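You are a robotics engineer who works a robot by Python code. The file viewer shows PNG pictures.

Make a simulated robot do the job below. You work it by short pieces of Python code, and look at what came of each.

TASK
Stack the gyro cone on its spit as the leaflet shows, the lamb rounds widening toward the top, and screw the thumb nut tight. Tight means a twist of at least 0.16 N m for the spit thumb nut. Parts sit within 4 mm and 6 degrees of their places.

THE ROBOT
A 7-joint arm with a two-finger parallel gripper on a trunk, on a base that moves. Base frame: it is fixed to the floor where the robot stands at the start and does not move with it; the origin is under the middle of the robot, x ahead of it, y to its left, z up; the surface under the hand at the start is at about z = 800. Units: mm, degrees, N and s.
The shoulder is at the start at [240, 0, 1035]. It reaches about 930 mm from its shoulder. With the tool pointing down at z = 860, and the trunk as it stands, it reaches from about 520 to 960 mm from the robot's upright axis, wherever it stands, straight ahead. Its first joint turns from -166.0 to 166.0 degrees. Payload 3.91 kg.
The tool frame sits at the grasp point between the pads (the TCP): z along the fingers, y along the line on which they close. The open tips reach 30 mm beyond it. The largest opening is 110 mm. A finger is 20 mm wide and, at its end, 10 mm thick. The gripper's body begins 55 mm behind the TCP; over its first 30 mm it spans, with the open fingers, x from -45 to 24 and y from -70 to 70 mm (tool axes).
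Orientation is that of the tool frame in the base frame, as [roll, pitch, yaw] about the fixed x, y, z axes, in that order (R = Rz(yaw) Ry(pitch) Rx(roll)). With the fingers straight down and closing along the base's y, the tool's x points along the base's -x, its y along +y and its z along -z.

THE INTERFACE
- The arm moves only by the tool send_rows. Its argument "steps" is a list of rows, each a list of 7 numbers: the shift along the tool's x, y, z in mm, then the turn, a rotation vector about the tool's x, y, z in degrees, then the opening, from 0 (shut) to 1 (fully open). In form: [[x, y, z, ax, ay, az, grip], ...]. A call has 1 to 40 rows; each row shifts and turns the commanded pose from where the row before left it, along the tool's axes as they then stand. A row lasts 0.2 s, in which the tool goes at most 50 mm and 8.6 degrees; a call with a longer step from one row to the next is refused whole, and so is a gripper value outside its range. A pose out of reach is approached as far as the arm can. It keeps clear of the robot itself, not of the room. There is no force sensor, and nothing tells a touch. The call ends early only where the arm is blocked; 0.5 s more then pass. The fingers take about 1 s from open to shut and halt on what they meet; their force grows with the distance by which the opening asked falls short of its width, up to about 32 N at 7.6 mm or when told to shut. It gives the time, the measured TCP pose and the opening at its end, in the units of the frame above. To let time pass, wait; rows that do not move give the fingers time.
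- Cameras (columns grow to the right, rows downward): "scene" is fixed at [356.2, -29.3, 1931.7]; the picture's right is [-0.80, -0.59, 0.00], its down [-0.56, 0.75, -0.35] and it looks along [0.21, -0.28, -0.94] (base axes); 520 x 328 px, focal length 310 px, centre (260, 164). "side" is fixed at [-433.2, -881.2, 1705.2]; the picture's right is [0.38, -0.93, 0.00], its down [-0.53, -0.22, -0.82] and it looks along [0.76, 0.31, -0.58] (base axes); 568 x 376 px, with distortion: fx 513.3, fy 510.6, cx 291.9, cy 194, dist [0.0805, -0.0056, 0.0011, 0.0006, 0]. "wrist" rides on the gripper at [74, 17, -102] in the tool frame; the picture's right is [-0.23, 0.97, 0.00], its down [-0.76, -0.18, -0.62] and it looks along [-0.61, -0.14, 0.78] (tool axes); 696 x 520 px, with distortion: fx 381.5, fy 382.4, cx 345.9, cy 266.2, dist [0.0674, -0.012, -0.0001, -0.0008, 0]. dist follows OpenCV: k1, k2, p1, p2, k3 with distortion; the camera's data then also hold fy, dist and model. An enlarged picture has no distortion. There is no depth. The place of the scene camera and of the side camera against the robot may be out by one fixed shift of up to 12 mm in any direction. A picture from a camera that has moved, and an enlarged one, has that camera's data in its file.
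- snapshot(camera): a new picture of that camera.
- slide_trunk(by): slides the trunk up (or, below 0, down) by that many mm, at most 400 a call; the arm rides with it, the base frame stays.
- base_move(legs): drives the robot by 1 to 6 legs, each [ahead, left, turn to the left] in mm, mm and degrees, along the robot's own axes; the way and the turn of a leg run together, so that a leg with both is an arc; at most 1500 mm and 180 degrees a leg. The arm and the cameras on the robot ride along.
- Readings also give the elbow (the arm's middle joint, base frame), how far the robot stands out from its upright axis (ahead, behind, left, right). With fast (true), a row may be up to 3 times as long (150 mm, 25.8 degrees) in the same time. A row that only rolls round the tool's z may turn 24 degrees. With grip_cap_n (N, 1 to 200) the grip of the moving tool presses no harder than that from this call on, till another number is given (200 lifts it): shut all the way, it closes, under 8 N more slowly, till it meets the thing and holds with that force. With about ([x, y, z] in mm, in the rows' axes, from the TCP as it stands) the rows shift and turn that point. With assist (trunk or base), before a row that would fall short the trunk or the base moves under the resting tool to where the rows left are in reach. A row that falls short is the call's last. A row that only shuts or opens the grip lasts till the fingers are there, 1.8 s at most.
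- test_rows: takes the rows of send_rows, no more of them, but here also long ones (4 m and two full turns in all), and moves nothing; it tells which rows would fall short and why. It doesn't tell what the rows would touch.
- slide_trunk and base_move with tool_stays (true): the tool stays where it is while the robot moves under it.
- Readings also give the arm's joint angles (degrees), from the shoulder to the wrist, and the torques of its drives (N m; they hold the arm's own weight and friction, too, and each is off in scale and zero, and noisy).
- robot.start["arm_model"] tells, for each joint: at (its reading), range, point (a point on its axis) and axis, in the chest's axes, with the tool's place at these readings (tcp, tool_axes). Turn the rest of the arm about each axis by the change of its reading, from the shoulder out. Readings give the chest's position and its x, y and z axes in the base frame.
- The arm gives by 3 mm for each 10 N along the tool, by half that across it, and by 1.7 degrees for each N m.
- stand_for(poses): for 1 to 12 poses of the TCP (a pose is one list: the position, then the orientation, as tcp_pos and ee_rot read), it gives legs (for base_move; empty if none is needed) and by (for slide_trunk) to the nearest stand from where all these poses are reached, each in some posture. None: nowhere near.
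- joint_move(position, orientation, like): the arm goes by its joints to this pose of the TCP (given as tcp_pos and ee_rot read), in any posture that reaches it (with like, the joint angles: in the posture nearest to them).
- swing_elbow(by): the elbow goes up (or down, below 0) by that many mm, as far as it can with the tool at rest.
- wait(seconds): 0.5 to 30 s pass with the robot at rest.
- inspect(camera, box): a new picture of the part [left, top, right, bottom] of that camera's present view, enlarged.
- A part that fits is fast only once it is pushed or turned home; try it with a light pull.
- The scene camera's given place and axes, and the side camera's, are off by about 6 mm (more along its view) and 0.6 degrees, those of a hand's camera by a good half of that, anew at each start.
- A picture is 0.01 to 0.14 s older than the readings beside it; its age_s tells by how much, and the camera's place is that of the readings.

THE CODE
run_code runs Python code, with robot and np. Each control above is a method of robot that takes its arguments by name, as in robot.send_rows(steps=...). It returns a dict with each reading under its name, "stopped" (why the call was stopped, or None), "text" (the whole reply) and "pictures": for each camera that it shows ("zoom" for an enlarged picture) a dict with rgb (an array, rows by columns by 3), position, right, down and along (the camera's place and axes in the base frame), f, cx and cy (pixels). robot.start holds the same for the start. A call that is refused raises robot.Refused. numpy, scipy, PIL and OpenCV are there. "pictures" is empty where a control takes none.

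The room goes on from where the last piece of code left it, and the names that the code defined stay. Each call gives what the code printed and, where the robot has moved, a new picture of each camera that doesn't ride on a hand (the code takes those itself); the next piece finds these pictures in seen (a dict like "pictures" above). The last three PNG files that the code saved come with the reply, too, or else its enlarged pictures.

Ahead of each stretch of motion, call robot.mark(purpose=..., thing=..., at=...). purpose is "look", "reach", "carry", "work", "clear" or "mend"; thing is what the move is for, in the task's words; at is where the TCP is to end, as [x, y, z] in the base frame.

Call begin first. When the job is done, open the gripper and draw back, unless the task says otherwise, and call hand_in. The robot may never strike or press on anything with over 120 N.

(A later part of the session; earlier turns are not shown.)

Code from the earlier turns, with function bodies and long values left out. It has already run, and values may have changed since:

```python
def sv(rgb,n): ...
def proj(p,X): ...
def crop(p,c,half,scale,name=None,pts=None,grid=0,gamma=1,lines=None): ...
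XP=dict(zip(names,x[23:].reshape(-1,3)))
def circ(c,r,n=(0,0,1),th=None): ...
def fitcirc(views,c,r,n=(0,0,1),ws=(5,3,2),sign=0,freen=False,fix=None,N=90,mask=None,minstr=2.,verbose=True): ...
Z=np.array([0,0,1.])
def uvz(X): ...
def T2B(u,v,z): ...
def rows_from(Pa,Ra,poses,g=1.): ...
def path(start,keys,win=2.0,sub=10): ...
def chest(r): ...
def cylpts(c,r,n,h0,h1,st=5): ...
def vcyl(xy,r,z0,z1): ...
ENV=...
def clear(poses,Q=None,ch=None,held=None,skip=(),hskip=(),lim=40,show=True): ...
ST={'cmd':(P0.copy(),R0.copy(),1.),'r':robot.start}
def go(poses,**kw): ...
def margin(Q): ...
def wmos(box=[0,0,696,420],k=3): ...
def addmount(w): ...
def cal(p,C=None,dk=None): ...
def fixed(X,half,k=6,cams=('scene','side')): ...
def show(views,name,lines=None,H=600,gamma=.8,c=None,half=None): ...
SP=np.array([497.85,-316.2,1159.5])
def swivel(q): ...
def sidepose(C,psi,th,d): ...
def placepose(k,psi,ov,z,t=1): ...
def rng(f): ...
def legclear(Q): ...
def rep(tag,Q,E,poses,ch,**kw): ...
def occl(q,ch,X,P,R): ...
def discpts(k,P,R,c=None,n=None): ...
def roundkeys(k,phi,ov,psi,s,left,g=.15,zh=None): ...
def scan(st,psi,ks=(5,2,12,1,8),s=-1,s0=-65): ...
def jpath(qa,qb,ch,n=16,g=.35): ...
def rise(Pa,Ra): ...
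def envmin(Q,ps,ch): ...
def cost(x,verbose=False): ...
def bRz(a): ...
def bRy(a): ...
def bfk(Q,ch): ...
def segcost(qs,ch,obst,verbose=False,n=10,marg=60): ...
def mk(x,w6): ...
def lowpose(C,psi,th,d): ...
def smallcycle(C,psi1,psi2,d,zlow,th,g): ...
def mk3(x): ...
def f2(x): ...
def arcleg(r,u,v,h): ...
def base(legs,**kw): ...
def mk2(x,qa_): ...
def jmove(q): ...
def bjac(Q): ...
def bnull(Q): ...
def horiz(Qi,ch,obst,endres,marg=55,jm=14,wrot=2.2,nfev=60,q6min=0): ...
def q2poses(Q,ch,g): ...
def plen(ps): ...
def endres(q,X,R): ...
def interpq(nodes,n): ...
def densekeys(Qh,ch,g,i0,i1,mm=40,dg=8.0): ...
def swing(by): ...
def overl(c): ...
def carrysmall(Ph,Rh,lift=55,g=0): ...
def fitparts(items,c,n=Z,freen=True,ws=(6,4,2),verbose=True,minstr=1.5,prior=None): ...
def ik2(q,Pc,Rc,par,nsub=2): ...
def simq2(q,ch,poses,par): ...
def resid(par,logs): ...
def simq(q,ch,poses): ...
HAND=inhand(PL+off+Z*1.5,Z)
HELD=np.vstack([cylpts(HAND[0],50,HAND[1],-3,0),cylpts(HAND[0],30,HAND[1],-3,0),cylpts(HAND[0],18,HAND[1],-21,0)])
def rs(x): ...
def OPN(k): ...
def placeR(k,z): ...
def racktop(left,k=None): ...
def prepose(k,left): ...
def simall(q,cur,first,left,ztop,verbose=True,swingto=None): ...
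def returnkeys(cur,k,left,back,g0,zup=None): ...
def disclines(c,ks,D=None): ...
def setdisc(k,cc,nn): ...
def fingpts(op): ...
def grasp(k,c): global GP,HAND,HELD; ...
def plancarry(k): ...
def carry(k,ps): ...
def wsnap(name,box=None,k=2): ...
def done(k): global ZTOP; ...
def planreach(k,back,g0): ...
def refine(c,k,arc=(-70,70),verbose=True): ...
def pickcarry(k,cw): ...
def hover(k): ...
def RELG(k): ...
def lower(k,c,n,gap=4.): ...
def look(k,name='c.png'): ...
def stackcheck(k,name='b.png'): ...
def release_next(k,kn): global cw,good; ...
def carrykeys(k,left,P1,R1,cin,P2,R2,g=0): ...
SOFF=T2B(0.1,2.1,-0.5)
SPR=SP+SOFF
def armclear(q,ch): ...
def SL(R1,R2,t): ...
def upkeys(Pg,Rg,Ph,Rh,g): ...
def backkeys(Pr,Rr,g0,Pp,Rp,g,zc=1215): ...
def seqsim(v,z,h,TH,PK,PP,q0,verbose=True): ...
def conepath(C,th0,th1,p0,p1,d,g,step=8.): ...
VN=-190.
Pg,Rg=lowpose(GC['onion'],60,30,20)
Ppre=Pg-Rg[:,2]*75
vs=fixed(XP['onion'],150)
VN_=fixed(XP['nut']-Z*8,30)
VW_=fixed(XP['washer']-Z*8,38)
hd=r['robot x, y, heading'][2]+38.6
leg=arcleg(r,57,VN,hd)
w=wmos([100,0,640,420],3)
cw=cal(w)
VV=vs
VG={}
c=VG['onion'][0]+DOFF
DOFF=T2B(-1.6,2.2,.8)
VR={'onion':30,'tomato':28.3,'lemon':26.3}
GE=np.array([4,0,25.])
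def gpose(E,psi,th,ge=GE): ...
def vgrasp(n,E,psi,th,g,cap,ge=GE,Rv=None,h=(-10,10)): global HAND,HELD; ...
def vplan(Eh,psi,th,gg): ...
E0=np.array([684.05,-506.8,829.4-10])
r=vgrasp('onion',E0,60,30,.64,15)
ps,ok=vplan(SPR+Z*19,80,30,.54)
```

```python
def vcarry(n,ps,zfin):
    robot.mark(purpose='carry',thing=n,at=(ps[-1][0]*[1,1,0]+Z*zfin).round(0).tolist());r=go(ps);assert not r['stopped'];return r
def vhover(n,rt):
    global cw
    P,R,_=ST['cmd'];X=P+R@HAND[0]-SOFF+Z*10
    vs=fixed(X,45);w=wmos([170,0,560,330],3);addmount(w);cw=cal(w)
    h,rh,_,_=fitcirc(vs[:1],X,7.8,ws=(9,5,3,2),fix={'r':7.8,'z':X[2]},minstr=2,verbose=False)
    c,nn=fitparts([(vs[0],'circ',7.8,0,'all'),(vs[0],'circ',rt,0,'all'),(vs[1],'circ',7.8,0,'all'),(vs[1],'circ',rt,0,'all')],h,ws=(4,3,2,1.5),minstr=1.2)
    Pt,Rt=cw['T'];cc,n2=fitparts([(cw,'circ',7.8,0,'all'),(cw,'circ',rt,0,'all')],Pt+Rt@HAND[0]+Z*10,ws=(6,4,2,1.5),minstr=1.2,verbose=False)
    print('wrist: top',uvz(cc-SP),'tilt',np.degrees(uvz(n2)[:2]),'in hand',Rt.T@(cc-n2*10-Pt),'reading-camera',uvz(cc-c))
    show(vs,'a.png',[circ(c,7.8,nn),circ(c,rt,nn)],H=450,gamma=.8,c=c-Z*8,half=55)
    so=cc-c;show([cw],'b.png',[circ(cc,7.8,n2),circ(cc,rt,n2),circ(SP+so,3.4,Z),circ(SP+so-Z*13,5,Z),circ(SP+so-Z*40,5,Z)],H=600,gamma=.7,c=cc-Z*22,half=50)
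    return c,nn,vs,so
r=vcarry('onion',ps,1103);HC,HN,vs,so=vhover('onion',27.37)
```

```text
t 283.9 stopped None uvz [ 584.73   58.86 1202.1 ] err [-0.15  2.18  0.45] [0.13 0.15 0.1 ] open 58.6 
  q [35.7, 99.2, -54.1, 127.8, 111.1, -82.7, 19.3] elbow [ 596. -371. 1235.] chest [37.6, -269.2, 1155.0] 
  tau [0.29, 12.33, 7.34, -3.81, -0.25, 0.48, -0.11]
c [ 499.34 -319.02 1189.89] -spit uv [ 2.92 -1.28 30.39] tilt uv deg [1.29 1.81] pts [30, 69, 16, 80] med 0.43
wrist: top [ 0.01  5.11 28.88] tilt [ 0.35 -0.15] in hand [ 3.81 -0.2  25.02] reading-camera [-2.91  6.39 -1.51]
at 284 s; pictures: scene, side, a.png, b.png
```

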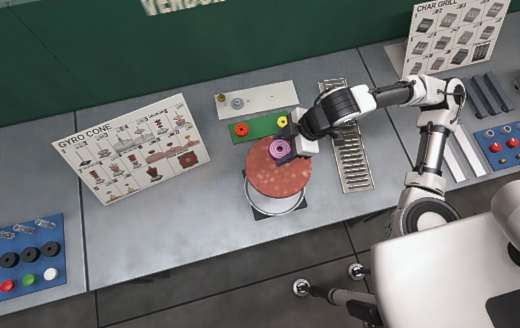

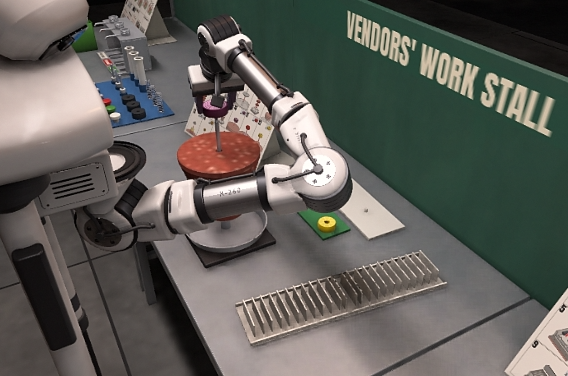

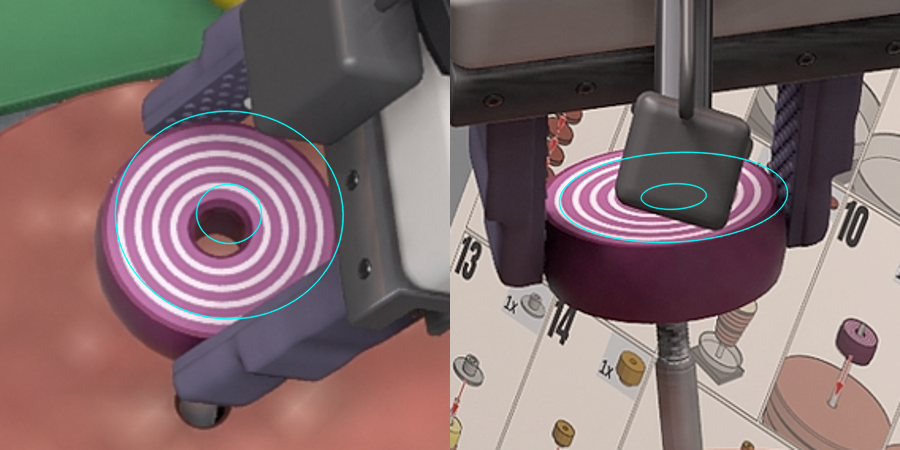

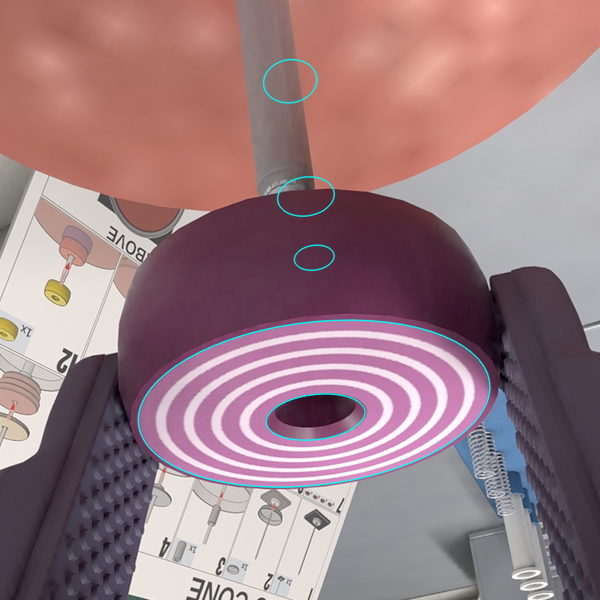

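```python
def vfit(vs,cw,rt,rh=7.8,hh=10):
    Pt,Rt=cw['T'];cc,n2=fitparts([(cw,'circ',rh,0,'all'),(cw,'circ',rt,0,'all')],Pt+Rt@HAND[0]+Z*hh,ws=(6,4,2,1.5),minstr=1.2,verbose=False)
    print('wrist: top',uvz(cc-SP),'tilt',np.degrees(uvz(n2)[:2]),'in hand',Rt.T@(cc-n2*hh-Pt))
    c,nn=fitparts([(vs[0],'circ',rh,0,'all'),(vs[0],'circ',rt,0,'all'),(vs[1],'circ',rt,0,'near')],cc-SOFF,n2,freen=False,ws=(2.5,2,1.5),minstr=1.2)
    so=cc-c;print('reading-camera',uvz(so))
    show(vs,'a.png',[circ(c,rh,nn),circ(c,rt,nn)],H=450,gamma=.8,c=c-Z*8,half=55)
    show([cw],'b.png',[circ(cc,rh,n2),circ(cc,rt,n2),circ(SP+so-Z*13,5,Z),circ(SP+so-Z*40,5,Z),circ(SP+so-Z*70,5,Z)],H=600,gamma=.7,c=cc-Z*28,half=50)
    return c,nn,so
HC,HN,so=vfit(vs,cw,27.37)
```

```text
wrist: top [ 0.01  5.11 28.88] tilt [ 0.35 -0.15] in hand [ 3.81 -0.2  25.02]
c [ 498.91 -314.81 1189.53] -spit uv [-0.04  1.75 30.03] tilt uv deg [ 0.35 -0.15] pts [61, 115, 60] med 0.14
reading-camera [ 0.05  3.36 -1.15]
at 284 s; pictures: a.png, b.png
```

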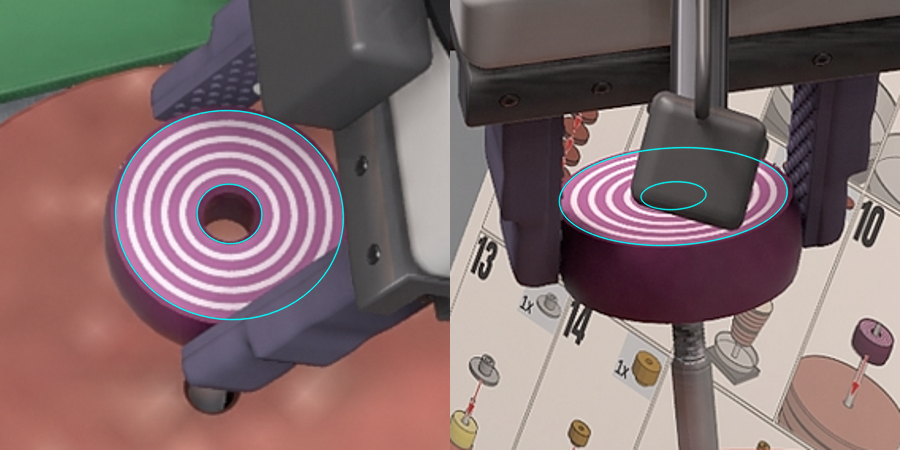

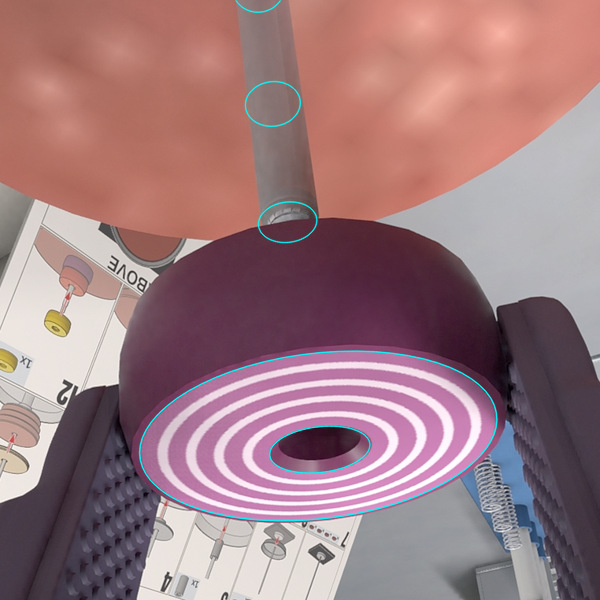

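```python
def vlower(c,H,zrest,gap=.8,gg=.55):
    Pc_,Rc_,_=ST['cmd'];dd=(SP-c)*[1,1,0];dz=c[2]-H-zrest-gap;thr=c[2]-H-(SP[2]-16)
    keys=[(Pc_+dd-Z*4,Rc_,0,3.5,5),(Pc_+dd-Z*min(thr,dz-6),Rc_,0,9,5)]
    if dz-12>thr: keys.append((Pc_+dd-Z*(dz-9),Rc_,0,22,5))
    keys.append((Pc_+dd-Z*dz,Rc_,0,5,5));ps=path(ST['cmd'],keys,win=1.5)
    ch=chest(ST['r']);Q,E=simq(ST['r']['joint angles'],ch,ps);print('lower',len(ps),'dz %.1f'%dz,'err %.1f'%E.max(),margin(Q).round(0));b=clear([(p[0]-SOFF*0,p[1],gg) for p in ps],Q,ch,lim=35)
    assert E.max()<1 and min([v[0] for a,v in b.items() if a[0]!='fing']+[99])>6
    return go(ps)
r=vlower(HC,20,1069.8);wsnap('a.png',[170,0,560,330])
vs=fixed(np.r_[SP[:2],1085],50);show(vs,'b.png',[circ(np.r_[SP[:2],1089.8],27.37,Z)],H=450,gamma=.8,c=np.r_[SP[:2],1085],half=55)
```

```text
lower 10 dz 98.9 err 0.1 [125.  25.  80.  10.  53.  32. 152.]
  clear: fing-stack 1@9, body-spit 9@9, fing-spit 25@4
t 286.2 stopped None uvz [ 585.24   55.81 1104.9 ] err [0.32 0.88 2.18] [0.34 0.2  0.35] open 58.6 
  q [39.3, 91.7, -66.2, 136.6, 99.1, -76.2, 19.6] elbow [ 595. -394. 1178.] chest [37.5, -268.9, 1155.3] 
  tau [1.31, 12.7, 6.39, -2.91, -0.42, -0.36, 0.02]
at 286 s; pictures: scene, side, a.png, b.png
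```

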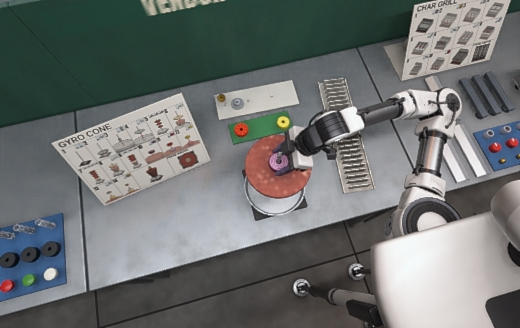

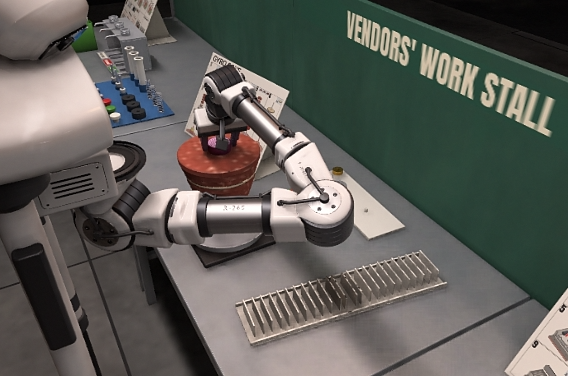

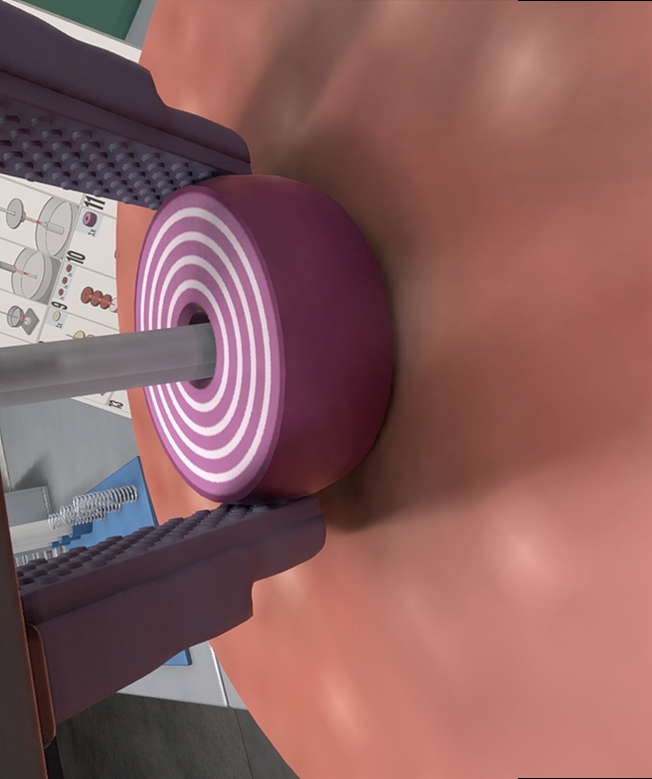

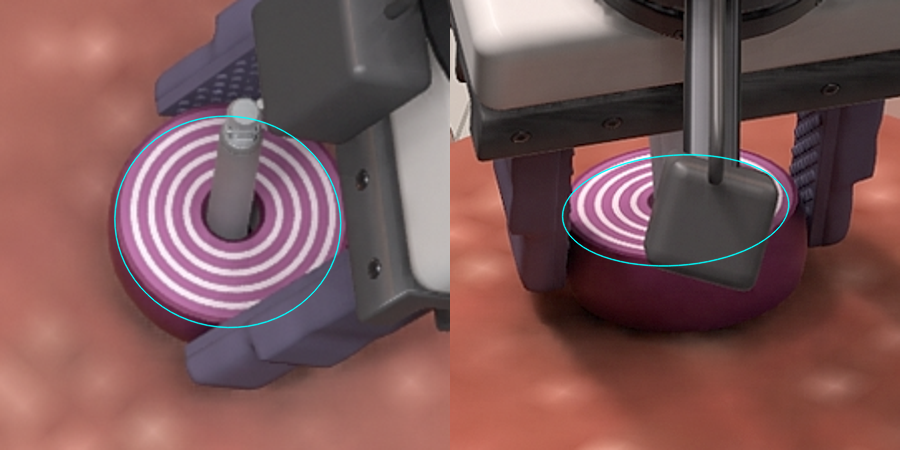

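```python
c,nn=fitparts([(vs[0],'circ',7.8,0,'all'),(vs[0],'circ',27.37,0,'all'),(vs[1],'circ',27.37,0,'all')],np.r_[SP[:2],1092]+T2B(.8,-1.2,0),ws=(2.5,2,1.5),minstr=1.2)
# slice thickness from the earlier side view of the mat
Ct=VG['onion'][0]
ims=[]
for H in(20,22):
    L=[circ(Ct,27.37,Z),circ(Ct-Z*H,27.37,Z),circ(Ct-Z*H/2,30,Z)]
    p=VV[1];cc=proj(p,Ct-Z*10)[0];ims.append(crop(p,cc,(45,40),7,lines=[proj(p,l) for l in L],gamma=.6))
sv(np.hstack(ims),'a.png')
show(vs,'b.png',[circ(c,27.37,nn),circ(np.r_[c[:2],1069.8],27.37,Z)],H=500,gamma=.7,c=np.r_[SP[:2],1080],half=45)
```

```text
c [ 497.7  -317.98 1092.41] -spit uv [  0.99  -1.49 -67.09] tilt uv deg [0.35 1.5 ] pts [47, 100, 86] med 0.35
at 286 s; pictures: a.png, b.png
```

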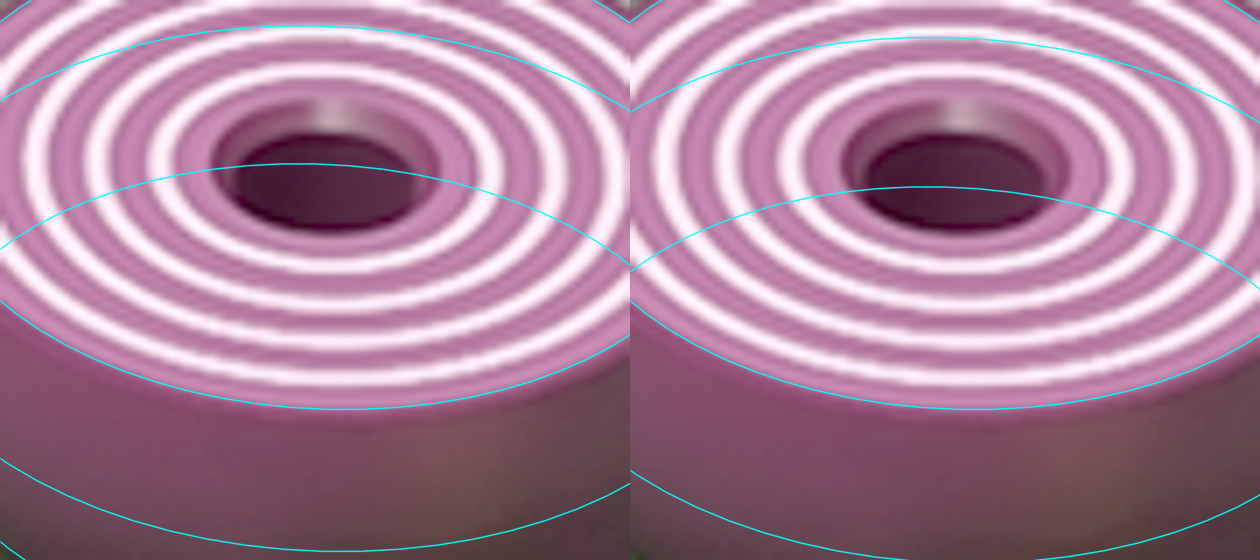

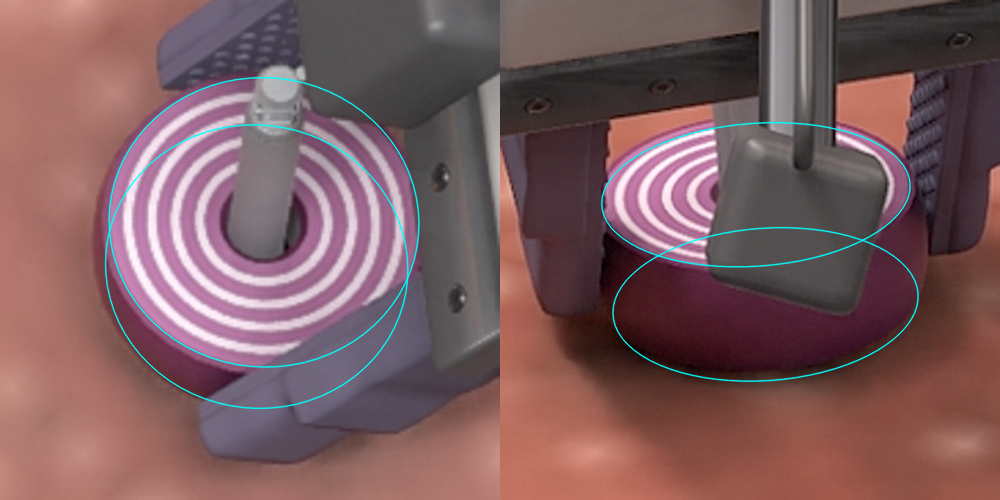

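```python
def vnext(n,nn,E,psi,th,g0,g,ge=GE,back=58,run=True,zc=1215):
    global cw
    Pr,Rr,_=ST['cmd'];P1,R1=gpose(E,psi,th,ge);Pp=P1-R1[:,2]*back
    keys=backkeys(Pr,Rr,g0,Pp,R1,g,zc);keys[1]=keys[1][:2]+(g0,)+keys[1][3:]
    ps=path((Pr,Rr,g0),keys,win=2.5);ch=chest(ST['r']);Q,E_=simq(ST['r']['joint angles'],ch,ps);rows=rows_from(Pr,Rr,ps);a=np.array(rows)
    print('reach rows',len(ps),'max %.1f %.1f'%(np.linalg.norm(a[:,:3],axis=1).max(),np.linalg.norm(a[:,3:6],axis=1).max()),'err %.1f'%E_.max(),margin(Q).round(0),'sw',int(swivel(Q[-1])))
    b=clear(ps[4:],Q[4:],ch,lim=50);t=robot.test_rows(steps=rows)['text'];print(t)
    if not run: return ps,Q
    assert t=='every row is in reach' and min([v[0] for v in b.values()]+[99])>15
    robot.mark(purpose='clear',thing=n,at=keys[1][0].round(0).tolist());go([(Pr,Rr,g0)])
    robot.mark(purpose='reach',thing=nn,at=P1.round(0).tolist());r=go(ps);assert not r['stopped']
    w=wmos([130,0,600,380],3);addmount(w);cw=cal(w)
ENV['top']=vcyl(SPR,31,1070,1090)
Et=XP['tomato']+DOFF-Z*10
ps,Q=vnext('onion','tomato',Et,62,30,.62,.62,run=False)
```

```text
reach rows 19 max 42.6 1.8 err 0.0 [120.  26.  55.  10.  52.  30. 152.] sw -98
  clear: fing-spit 22@1, fing-tomato 37@14, body-stack 43@9, fore-stack 46@14
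every row is in reach
at 286 s; pictures: scene, side
```

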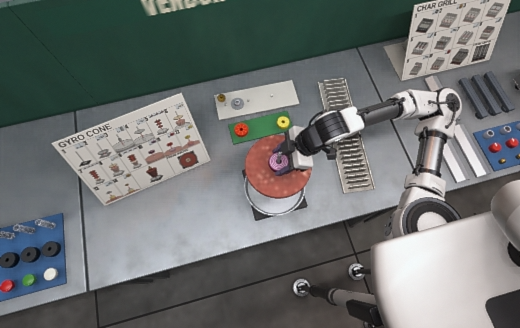

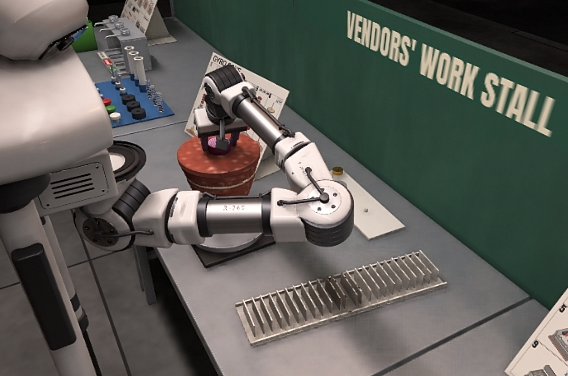

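```python
def dense(ps,k=4):
    o=[]
    for a,b in zip(ps[:-1],ps[1:]):
        for t in np.arange(k)/k: o.append((a[0]*(1-t)+b[0]*t,SL(a[1],b[1],t),a[2]*(1-t)+b[2]*t))
    return o+[ps[-1]]
b=clear(dense(ps[2:9]),lim=30);assert b[('fing','spit')][0]>15
vnext('onion','tomato',Et,62,30,.62,.62)
def vlook(n,rt):
    c=XP[n]+DOFF
    a_,n_=fitparts([(cw,'circ',7.8,0,'all'),(cw,'circ',rt,0,'all')],c,freen=False,ws=(7,4,2,1.5),minstr=1.2,prior=lambda cc,m:(cc[2]-c[2])*3,verbose=False)
    b_,r2,_,_=fitcirc([cw],a_,rt,ws=(2,1.5),fix={'z':c[2]},minstr=1.2);print(n,'offset',uvz(a_-XP[n]),uvz(b_-XP[n]))
    show([cw],'c.png',[circ(a_,rt,Z),circ(a_,7.8,Z),circ(a_-Z*20,rt,Z)],H=600,gamma=.6,c=a_-Z*8,half=50);return a_
Ct=vlook('tomato',25.5)
def topcheck(z,rt,rh=7.8,name='b.png'):
    vs=fixed(np.r_[SP[:2],z],50);c,nn=fitparts([(vs[0],'circ',rh,0,(-120,120)),(vs[0],'circ',rt,0,'all'),(vs[1],'circ',rt,0,'all'),(vs[1],'circ',rh,0,'near')],np.r_[SP[:2],z]+T2B(.4,-.6,0),ws=(2.5,2,1.5),minstr=1.2)
    show(vs,name,[circ(c,rt,nn),circ(c,rh,nn)],H=450,gamma=.75,c=c,half=60);return c,nn
c,nn=topcheck(1089.8,27.37)
```

```text
clear: fing-top 12@0, fing-spit 20@14, fing-stack 28@0
reach rows 19 max 42.6 1.8 err 0.0 [120.  26.  55.  10.  52.  30. 152.] sw -98
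  clear: fing-spit 22@1, fing-tomato 37@14, body-stack 43@9, fore-stack 46@14
every row is in reach
t 286.9 stopped None uvz [ 586.36   53.77 1104.3 ] err [ 1.44 -1.16  1.58] [0.34 0.2  0.35] open 67.5 
  q [39.6, 91.6, -66.2, 136.7, 99.2, -76.3, 19.3] elbow [ 594. -393. 1180.] chest [37.4, -269.3, 1155.3] 
  tau [-0.38, 12.77, 7.69, -2.92, -0.08, 0.34, 0.02]
t 291.1 stopped None uvz [830.02  94.6  894.2 ] err [0.5  2.08 1.02] [0.21 0.18 0.25] open 67.5 
  q [27.8, 77.7, -90.9, 97.6, 73.8, -60.9, 8.3] elbow [ 624. -320. 1076.] chest [37.6, -269.7, 1150.6] 
  tau [0.37, 16.86, 9.79, 1.83, -0.14, 0.52, 0.02]
c [ 742.33 -429.75  829.3 ] r 26.67 n  pts [90] med 0.14
tomato offset [-4.57 -2.22  5.85] [-0.72  3.36  0.8 ]
c [ 497.61 -317.47 1089.71] -spit uv [  0.6   -1.14 -69.79] tilt uv deg [ 0.08 -0.04] pts [40, 133, 130, 27] med 0.12
at 291 s; pictures: scene, side, c.png, b.png
```

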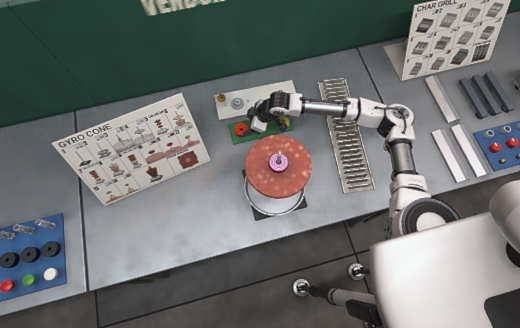

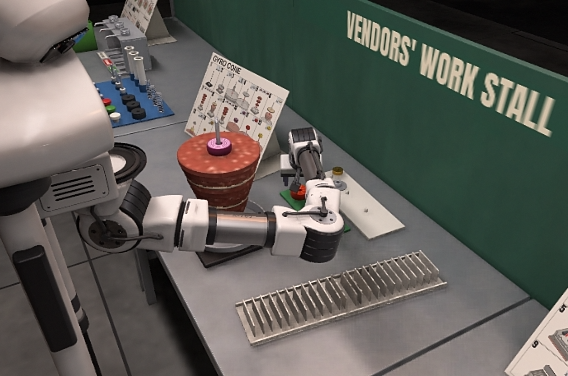

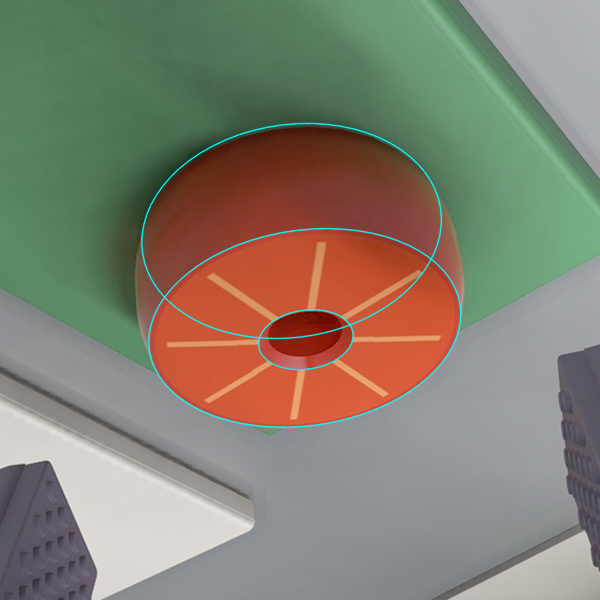

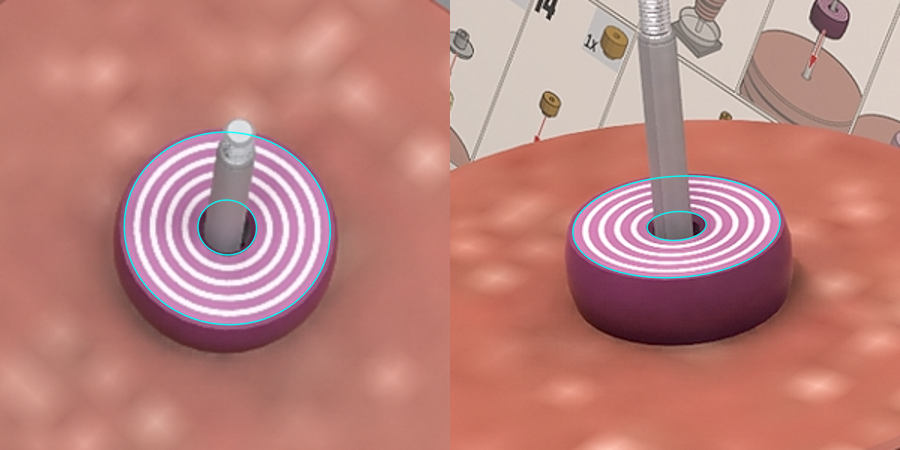

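```python
Ct,rt_,_,_=fitcirc([cw],np.array([742.33,-429.75,829.3]),26.67,ws=(2,1.5),fix={'z':829.3},minstr=1.2);h_,rh_,_,_=fitcirc([cw],Ct,7.85,ws=(3,2,1.5),fix={'z':829.3},minstr=1.2)
assert np.linalg.norm(h_-Ct)<.8
ENV['tomato']=vcyl(Ct,28.3,809,829.5)
r=vgrasp('tomato',Ct-Z*10,62,30,.62,15);assert 50<r['opening']<60
SOFF=T2B(0.1,2.1,-0.8);SPR=SP+SOFF
ps,ok=vplan(SPR+Z*19,80,30,.52);assert ok
b=clear([(p[0],p[1],.52) for p in dense(ps[2:-3])],held=HELD,lim=30,skip=('mat','matg','table'));assert min([v[0] for v in b.values()]+[99])>12
r=vcarry('tomato',ps,1123)
def vhover(rt,rh=7.8,hh=10):
    global cw
    P,R,_=ST['cmd'];X=P+R@HAND[0]-SOFF+Z*hh;vs=fixed(X,45);w=wmos([170,0,560,330],3);addmount(w);cw=cal(w)
    return vfit(vs,cw,rt,rh,hh)+(vs,)
HC,HN,so,vs=vhover(26.67)
```

```text
c [ 742.33 -429.75  829.3 ] r 26.67 n  pts [90] med 0.14
c [ 742.49 -429.72  829.3 ] r 8.00 n  pts [88] med 0.16
  clear: fing-matg 2@5, fing-tomato 6@3, fing-table 12@5, fing-mat 29@5
t 294.0 stopped None uvz [844.71 119.   841.7 ] err [ 0.93  1.07 -0.39] [0.21 0.18 0.25] open 54.8 
  q [22.7, 73.7, -93.4, 89.5, 70.8, -56.7, 6.2] elbow [ 629. -290. 1050.] chest [37.3, -269.1, 1154.4] 
  tau [-0.39, 17.83, 9.43, 1.89, 0.0, 0.46, -0.06]
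carry rows 18 max 43.5 1.8 err 0.1 [128.  24.  54.  19.  53.  31. 153.] sw -98 occl [17, 1]
  clear: held-spit 21@14, fing-spit 25@14, body-stack 45@5
every row is in reach
  clear: held-spit 21@48, fing-spit 25@48
t 297.9 stopped None uvz [ 584.59   57.6  1200.1 ] err [-0.29  0.91 -1.25] [0.11 0.07 0.15] open 54.8 
  q [35.7, 98.9, -53.9, 127.8, 110.9, -83.0, 19.3] elbow [ 598. -373. 1232.] chest [38.0, -269.9, 1154.0] 
  tau [0.24, 12.09, 6.74, -3.69, -0.29, 0.54, -0.08]
wrist: top [ 0.17  2.38 28.48] tilt [-0.13  0.03] in hand [ 4.15 -0.08 23.71]
c [ 497.94 -316.31 1189.68] -spit uv [ 0.14 -0.03 30.18] tilt uv deg [-0.13  0.03] pts [57, 104, 53] med 0.24
reading-camera [ 0.03  2.42 -1.7 ]
at 298 s; pictures: scene, side, a.png, b.png
```

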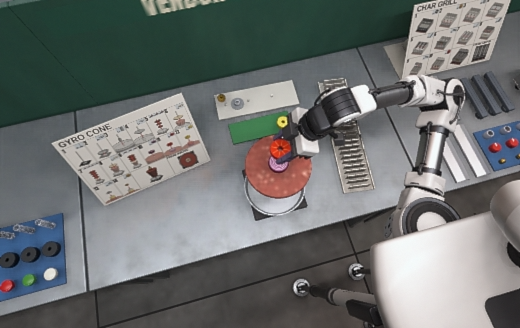

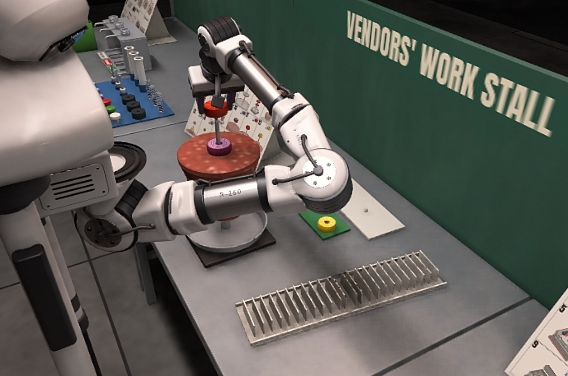

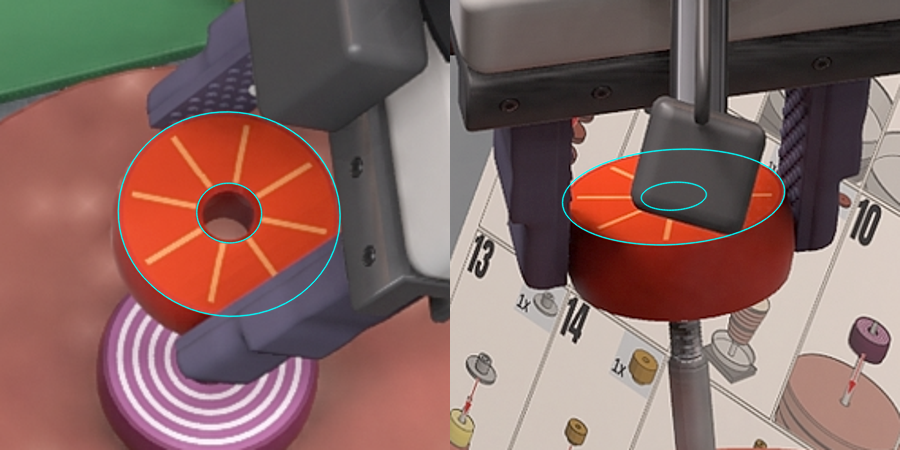

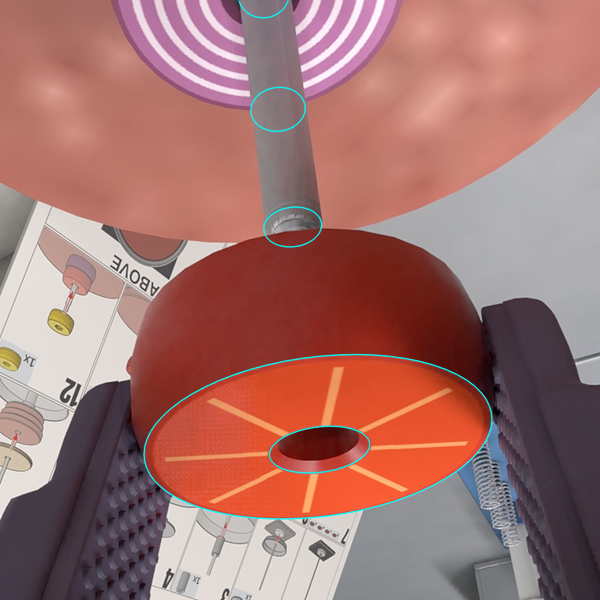

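```python
r=vlower(HC,20,1089.7,gap=.6,gg=.5);wsnap('a.png',[170,0,560,330])
vs=fixed(np.r_[SP[:2],1105],50);show(vs,'b.png',[circ(np.r_[SP[:2],1109.7],26.67,Z)],H=450,gamma=.8,c=np.r_[SP[:2],1105],half=55)
El=XP['lemon']+DOFF-Z*10
ENV['top']=vcyl(SPR,31,1070,1110)
ps,Q=vnext('tomato','lemon',El,62,30,.585,.58,run=False);b=clear(dense(ps[2:10]),lim=30)
```

```text
lower 9 dz 79.4 err 0.1 [126.  25.  83.  11.  53.  32. 152.]
  clear: fing-top 1@8, fing-stack 20@8, fing-spit 22@4, body-spit 25@8
t 299.9 stopped None uvz [ 585.29   57.52 1121.4 ] err [ 0.55  0.8  -0.57] [0.11 0.07 0.15] open 54.8 
  q [38.4, 93.6, -63.7, 135.2, 101.6, -77.1, 20.0] elbow [ 598. -388. 1190.] chest [38.1, -270.0, 1152.2] 
  tau [0.36, 11.83, 6.96, -3.01, -0.05, 0.09, -0.14]
reach rows 18 max 43.1 1.9 err 0.0 [111.  28.  60.  12.  52.  27. 152.] sw -108
  clear: fing-spit 26@0, fing-lemon 38@13
every row is in reach
  clear: fing-top 11@0, fing-spit 23@6
at 300 s; pictures: scene, side, a.png, b.png
```

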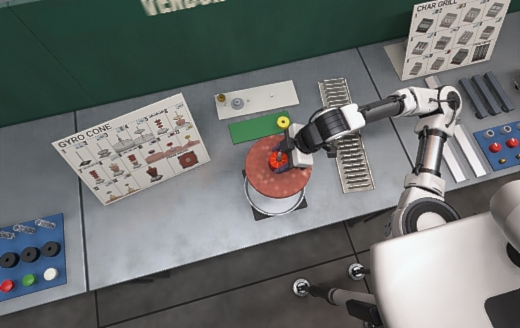

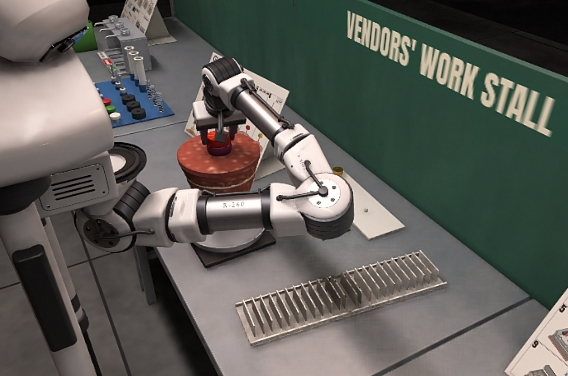

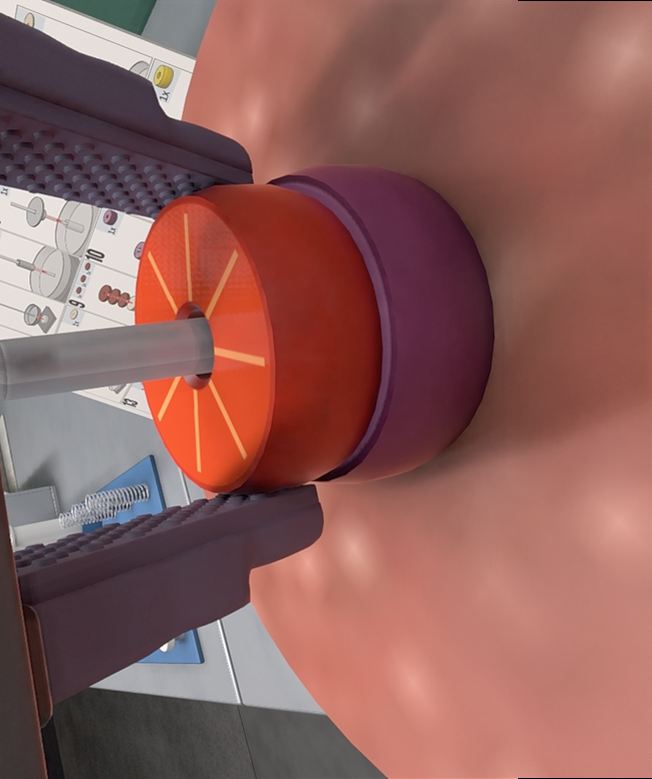

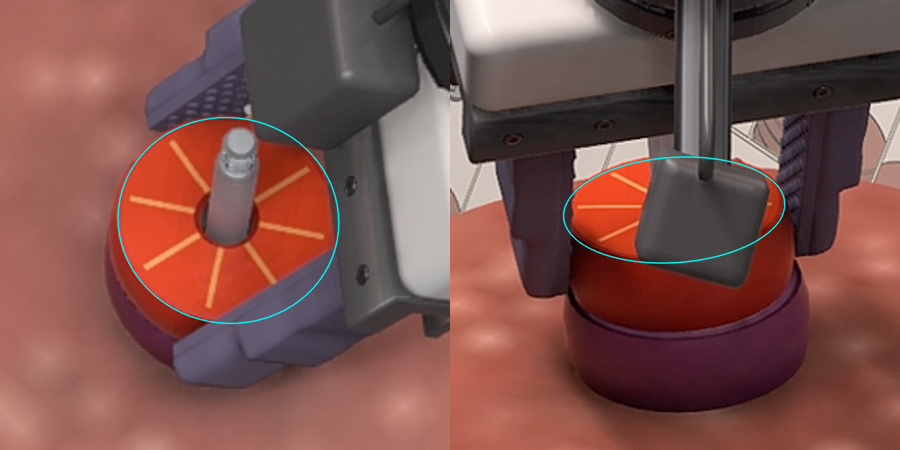

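```python
vnext('tomato','lemon',El,62,30,.585,.58)
c0=XP['lemon']+DOFF
h_,rh_,_,_=fitcirc([cw],c0,7.9,ws=(8,5,3,2),fix={'z':829.3,'r':7.9},minstr=1.);Ct,rt_,_,_=fitcirc([cw],h_,24.7,ws=(5,3,2,1.5),fix={'z':829.3},minstr=1.);print(uvz(h_-XP['lemon']),uvz(Ct-XP['lemon']))
show([cw],'c.png',[circ(Ct,rt_,Z),circ(h_,7.9,Z),circ(Ct-Z*20,rt_,Z)],H=600,gamma=.9,c=Ct-Z*8,half=50)
c,nn=topcheck(1109.7,26.67)
```

```text
reach rows 18 max 43.1 1.9 err 0.0 [111.  28.  60.  12.  52.  27. 152.] sw -108
  clear: fing-spit 26@0, fing-lemon 38@13
every row is in reach
t 300.7 stopped None uvz [ 585.23   56.95 1121.3 ] err [ 0.48  0.24 -0.67] [ 0.21  0.05 -0.05] open 64.6 
  q [38.5, 93.5, -63.7, 135.2, 101.6, -77.1, 20.0] elbow [ 598. -388. 1190.] chest [38.0, -270.0, 1152.1] 
  tau [-0.01, 12.53, 7.66, -2.71, -0.16, 0.41, -0.03]
t 304.8 stopped None uvz [818.71 -77.32 893.1 ] err [ 0.88  0.15 -0.08] [ 0.22 -0.02  0.25] open 64.6 
  q [52.4, 69.1, -87.3, 107.8, 75.7, -68.9, -9.6] elbow [ 528. -437. 1027.] chest [37.9, -270.7, 1153.3] 
  tau [0.32, 14.92, 8.8, 2.94, -0.01, 0.37, -0.01]
c [ 627.67 -554.98  829.3 ] r 7.98 n  pts [89] med 0.10
c [ 627.56 -554.98  829.3 ] r 23.68 n  pts [89] med 0.11
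[-0.51  3.95  0.8 ] [-0.58  3.88  0.8 ]
c [ 497.86 -316.39 1109.86] -spit uv [  0.13  -0.14 -49.64] tilt uv deg [0.35 0.18] pts [40, 136, 124, 27] med 0.16
at 305 s; pictures: scene, side, c.png, b.png
```

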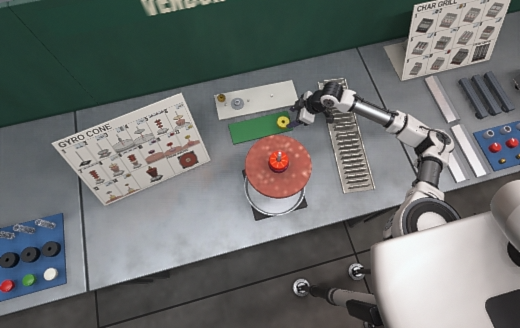

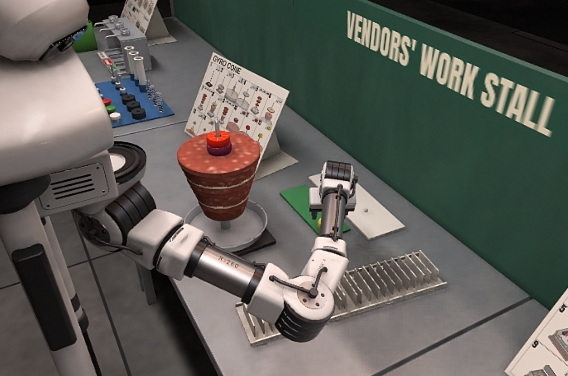

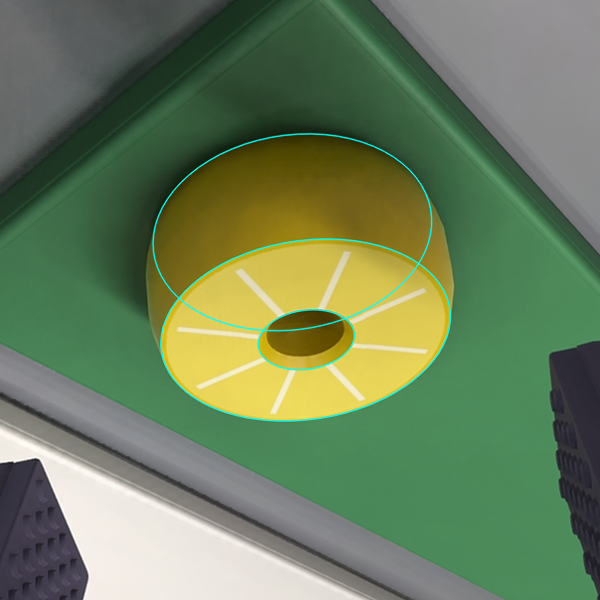

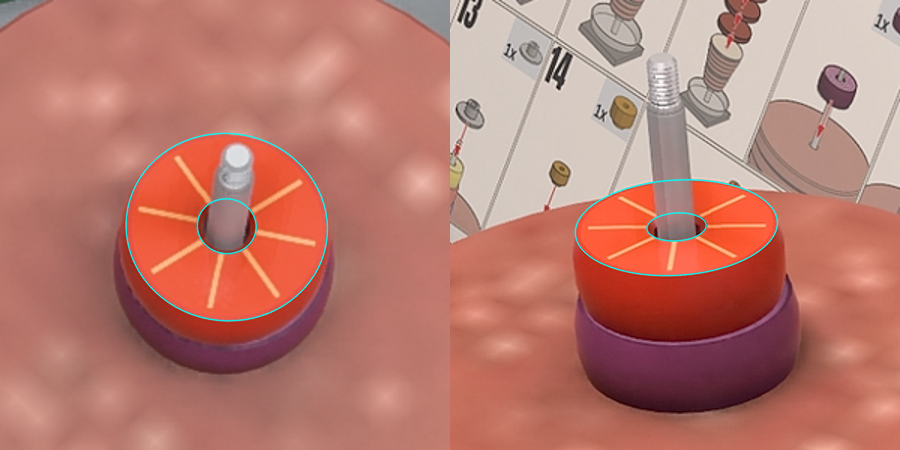

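```python
d_=Ct-cw['position'];Ct2=cw['position']+d_*(830.2-cw['position'][2])/d_[2];print(uvz(Ct2-XP['lemon']))
VR['lemon']=25.;ENV['lemon']=vcyl(Ct2,25,810,830.2)
r=vgrasp('lemon',Ct2-Z*10,62,30,.58,15);assert 44<r['opening']<54
ps,ok=vplan(SPR+Z*19,80,30,.46);assert ok
b=clear([(p[0],p[1],.46) for p in dense(ps[2:-3])],held=HELD,lim=30,skip=('mat','matg','table'));assert min([v[0] for v in b.values()]+[99])>12
r=vcarry('lemon',ps,1143)
HC,HN,so,vs=vhover(23.6)
```

```text
[-1.28  2.86  1.7 ]
  clear: fing-matg 2@5, fing-lemon 7@3, fing-table 13@5
t 307.8 stopped None uvz [831.68 -49.81 842.6 ] err [ 0.57  2.01 -1.08] [0.26 0.06 0.3 ] open 48.7 
  q [48.1, 65.2, -90.0, 102.3, 71.1, -65.5, -10.4] elbow [ 540. -410. 1003.] chest [37.9, -270.6, 1153.3] 
  tau [-0.8, 15.34, 8.55, 2.52, 0.03, 0.4, -0.01]
carry rows 18 max 43.6 1.8 err 0.1 [116.  26.  57.  19.  53.  27. 152.] sw -100 occl [17, 1]
  clear: held-spit 21@14, fing-spit 23@17
every row is in reach
  clear: held-spit 21@48, fing-spit 24@48
t 311.7 stopped None uvz [ 585.79   56.25 1200.5 ] err [ 0.91 -0.43 -0.85] [-0.04  0.36 -0.2 ] open 48.7 
  q [35.0, 98.1, -53.3, 127.7, 110.5, -84.4, 19.9] elbow [ 605. -372. 1225.] chest [37.1, -270.7, 1153.3] 
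  tau [-0.02, 12.05, 6.6, -4.39, -0.26, 0.59, -0.07]
wrist: top [ 0.38  1.82 27.03] tilt [0.27 0.32] in hand [ 4.81 -0.05 25.14]
c [ 497.82 -317.   1187.87] -spit uv [ 0.48 -0.64 28.37] tilt uv deg [0.27 0.32] pts [61, 94, 47] med 0.18
reading-camera [-0.09  2.47 -1.34]
at 312 s; pictures: scene, side, a.png, b.png
```

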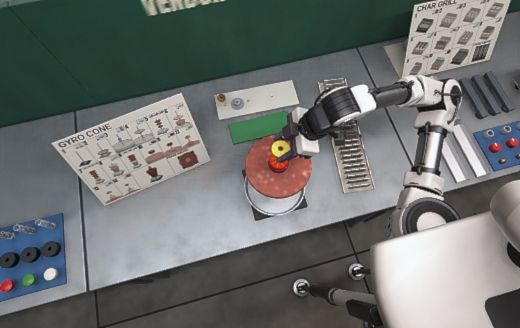

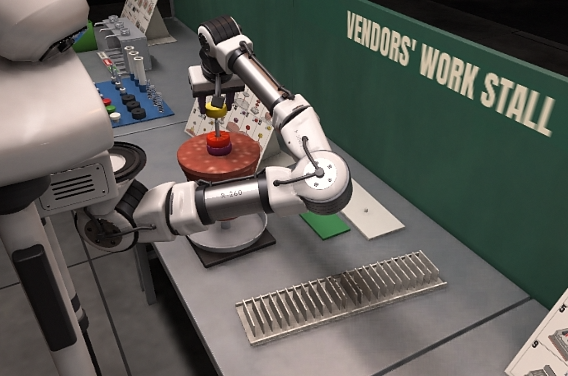

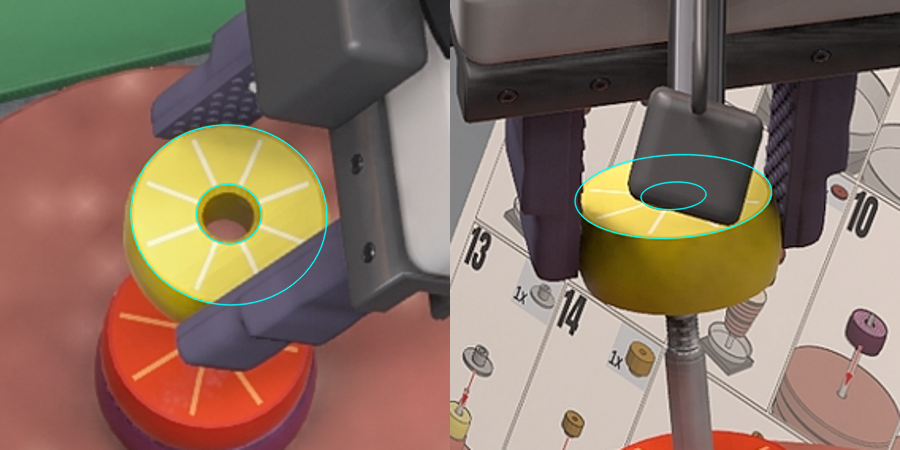

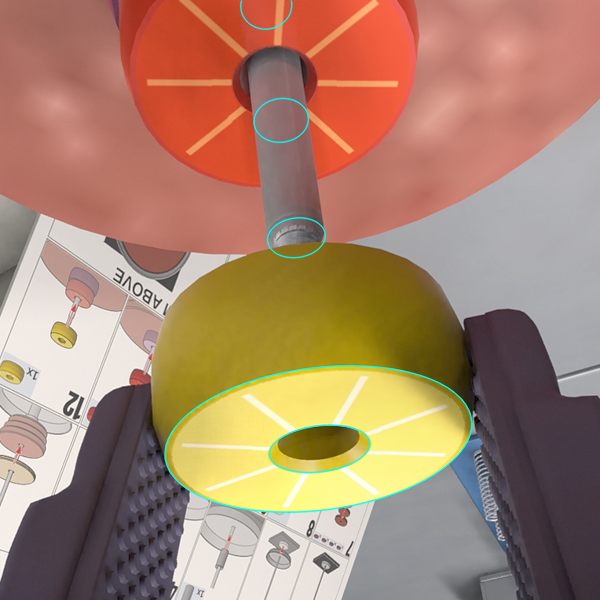

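```python
r=vlower(HC,20,1109.85,gap=.6,gg=.45);wsnap('c.png',[170,0,560,330])
h,rh,_,_=fitcirc(VW_,XP['washer'],6.4,ws=(3,2,1.5),minstr=1.);t,rt,_,_=fitcirc(VW_,h,12,ws=(3,2,1.5),minstr=1.,fix={'z':h[2]})
f,rf,_,_=fitcirc(VW_,h-Z*13,28,ws=(5,3,2,1.5),minstr=1.)
show(VW_,'a.png',[circ(h,rh,Z),circ(t,rt,Z),circ(f,rf,Z),circ(np.r_[h[:2],f[2]],rt,Z)],H=600,gamma=.8,c=h-Z*8,half=36)
hn,rhn,_,_=fitcirc(VN_,XP['nut'],4.3,ws=(3,2,1.5),minstr=1.);tn,rtn,_,_=fitcirc(VN_,hn,16.5,ws=(3,2,1.5),minstr=1.)
show(VN_,'b.png',[circ(hn,rhn,Z),circ(tn,rtn,Z),circ(tn-Z*12,rtn,Z)],H=600,gamma=.7,c=hn-Z*8,half=28)
```

```text
lower 8 dz 57.4 err 0.1 [127.  26.  87.  13.  54.  31. 151.]
  clear: fing-top 3@7, fing-spit 19@7
t 313.6 stopped None uvz [ 585.14   58.67 1145.2 ] err [0.73 1.35 1.27] [-0.04  0.36 -0.2 ] open 48.7 
  q [36.6, 93.6, -60.1, 133.3, 103.7, -80.7, 20.7] elbow [ 604. -381. 1194.] chest [37.3, -269.7, 1153.7] 
  tau [-0.23, 11.94, 6.99, -2.84, -0.26, 0.46, -0.1]
c [ 831.77 -523.86  823.25] r 6.37 n  pts [90, 90] med 0.23
c [ 831.55 -523.6   823.24] r 11.89 n  pts [90, 78] med 0.38
c [ 832.17 -524.13  808.94] r 28.65 n  pts [90, 61] med 0.30
c [ 897.53 -501.9   824.82] r 4.42 n  pts [90, 90] med 0.25
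c [ 897.53 -501.79  825.49] r 16.63 n  pts [88, 88] med 0.26
at 314 s; pictures: scene, side, c.png, a.png, b.png
```

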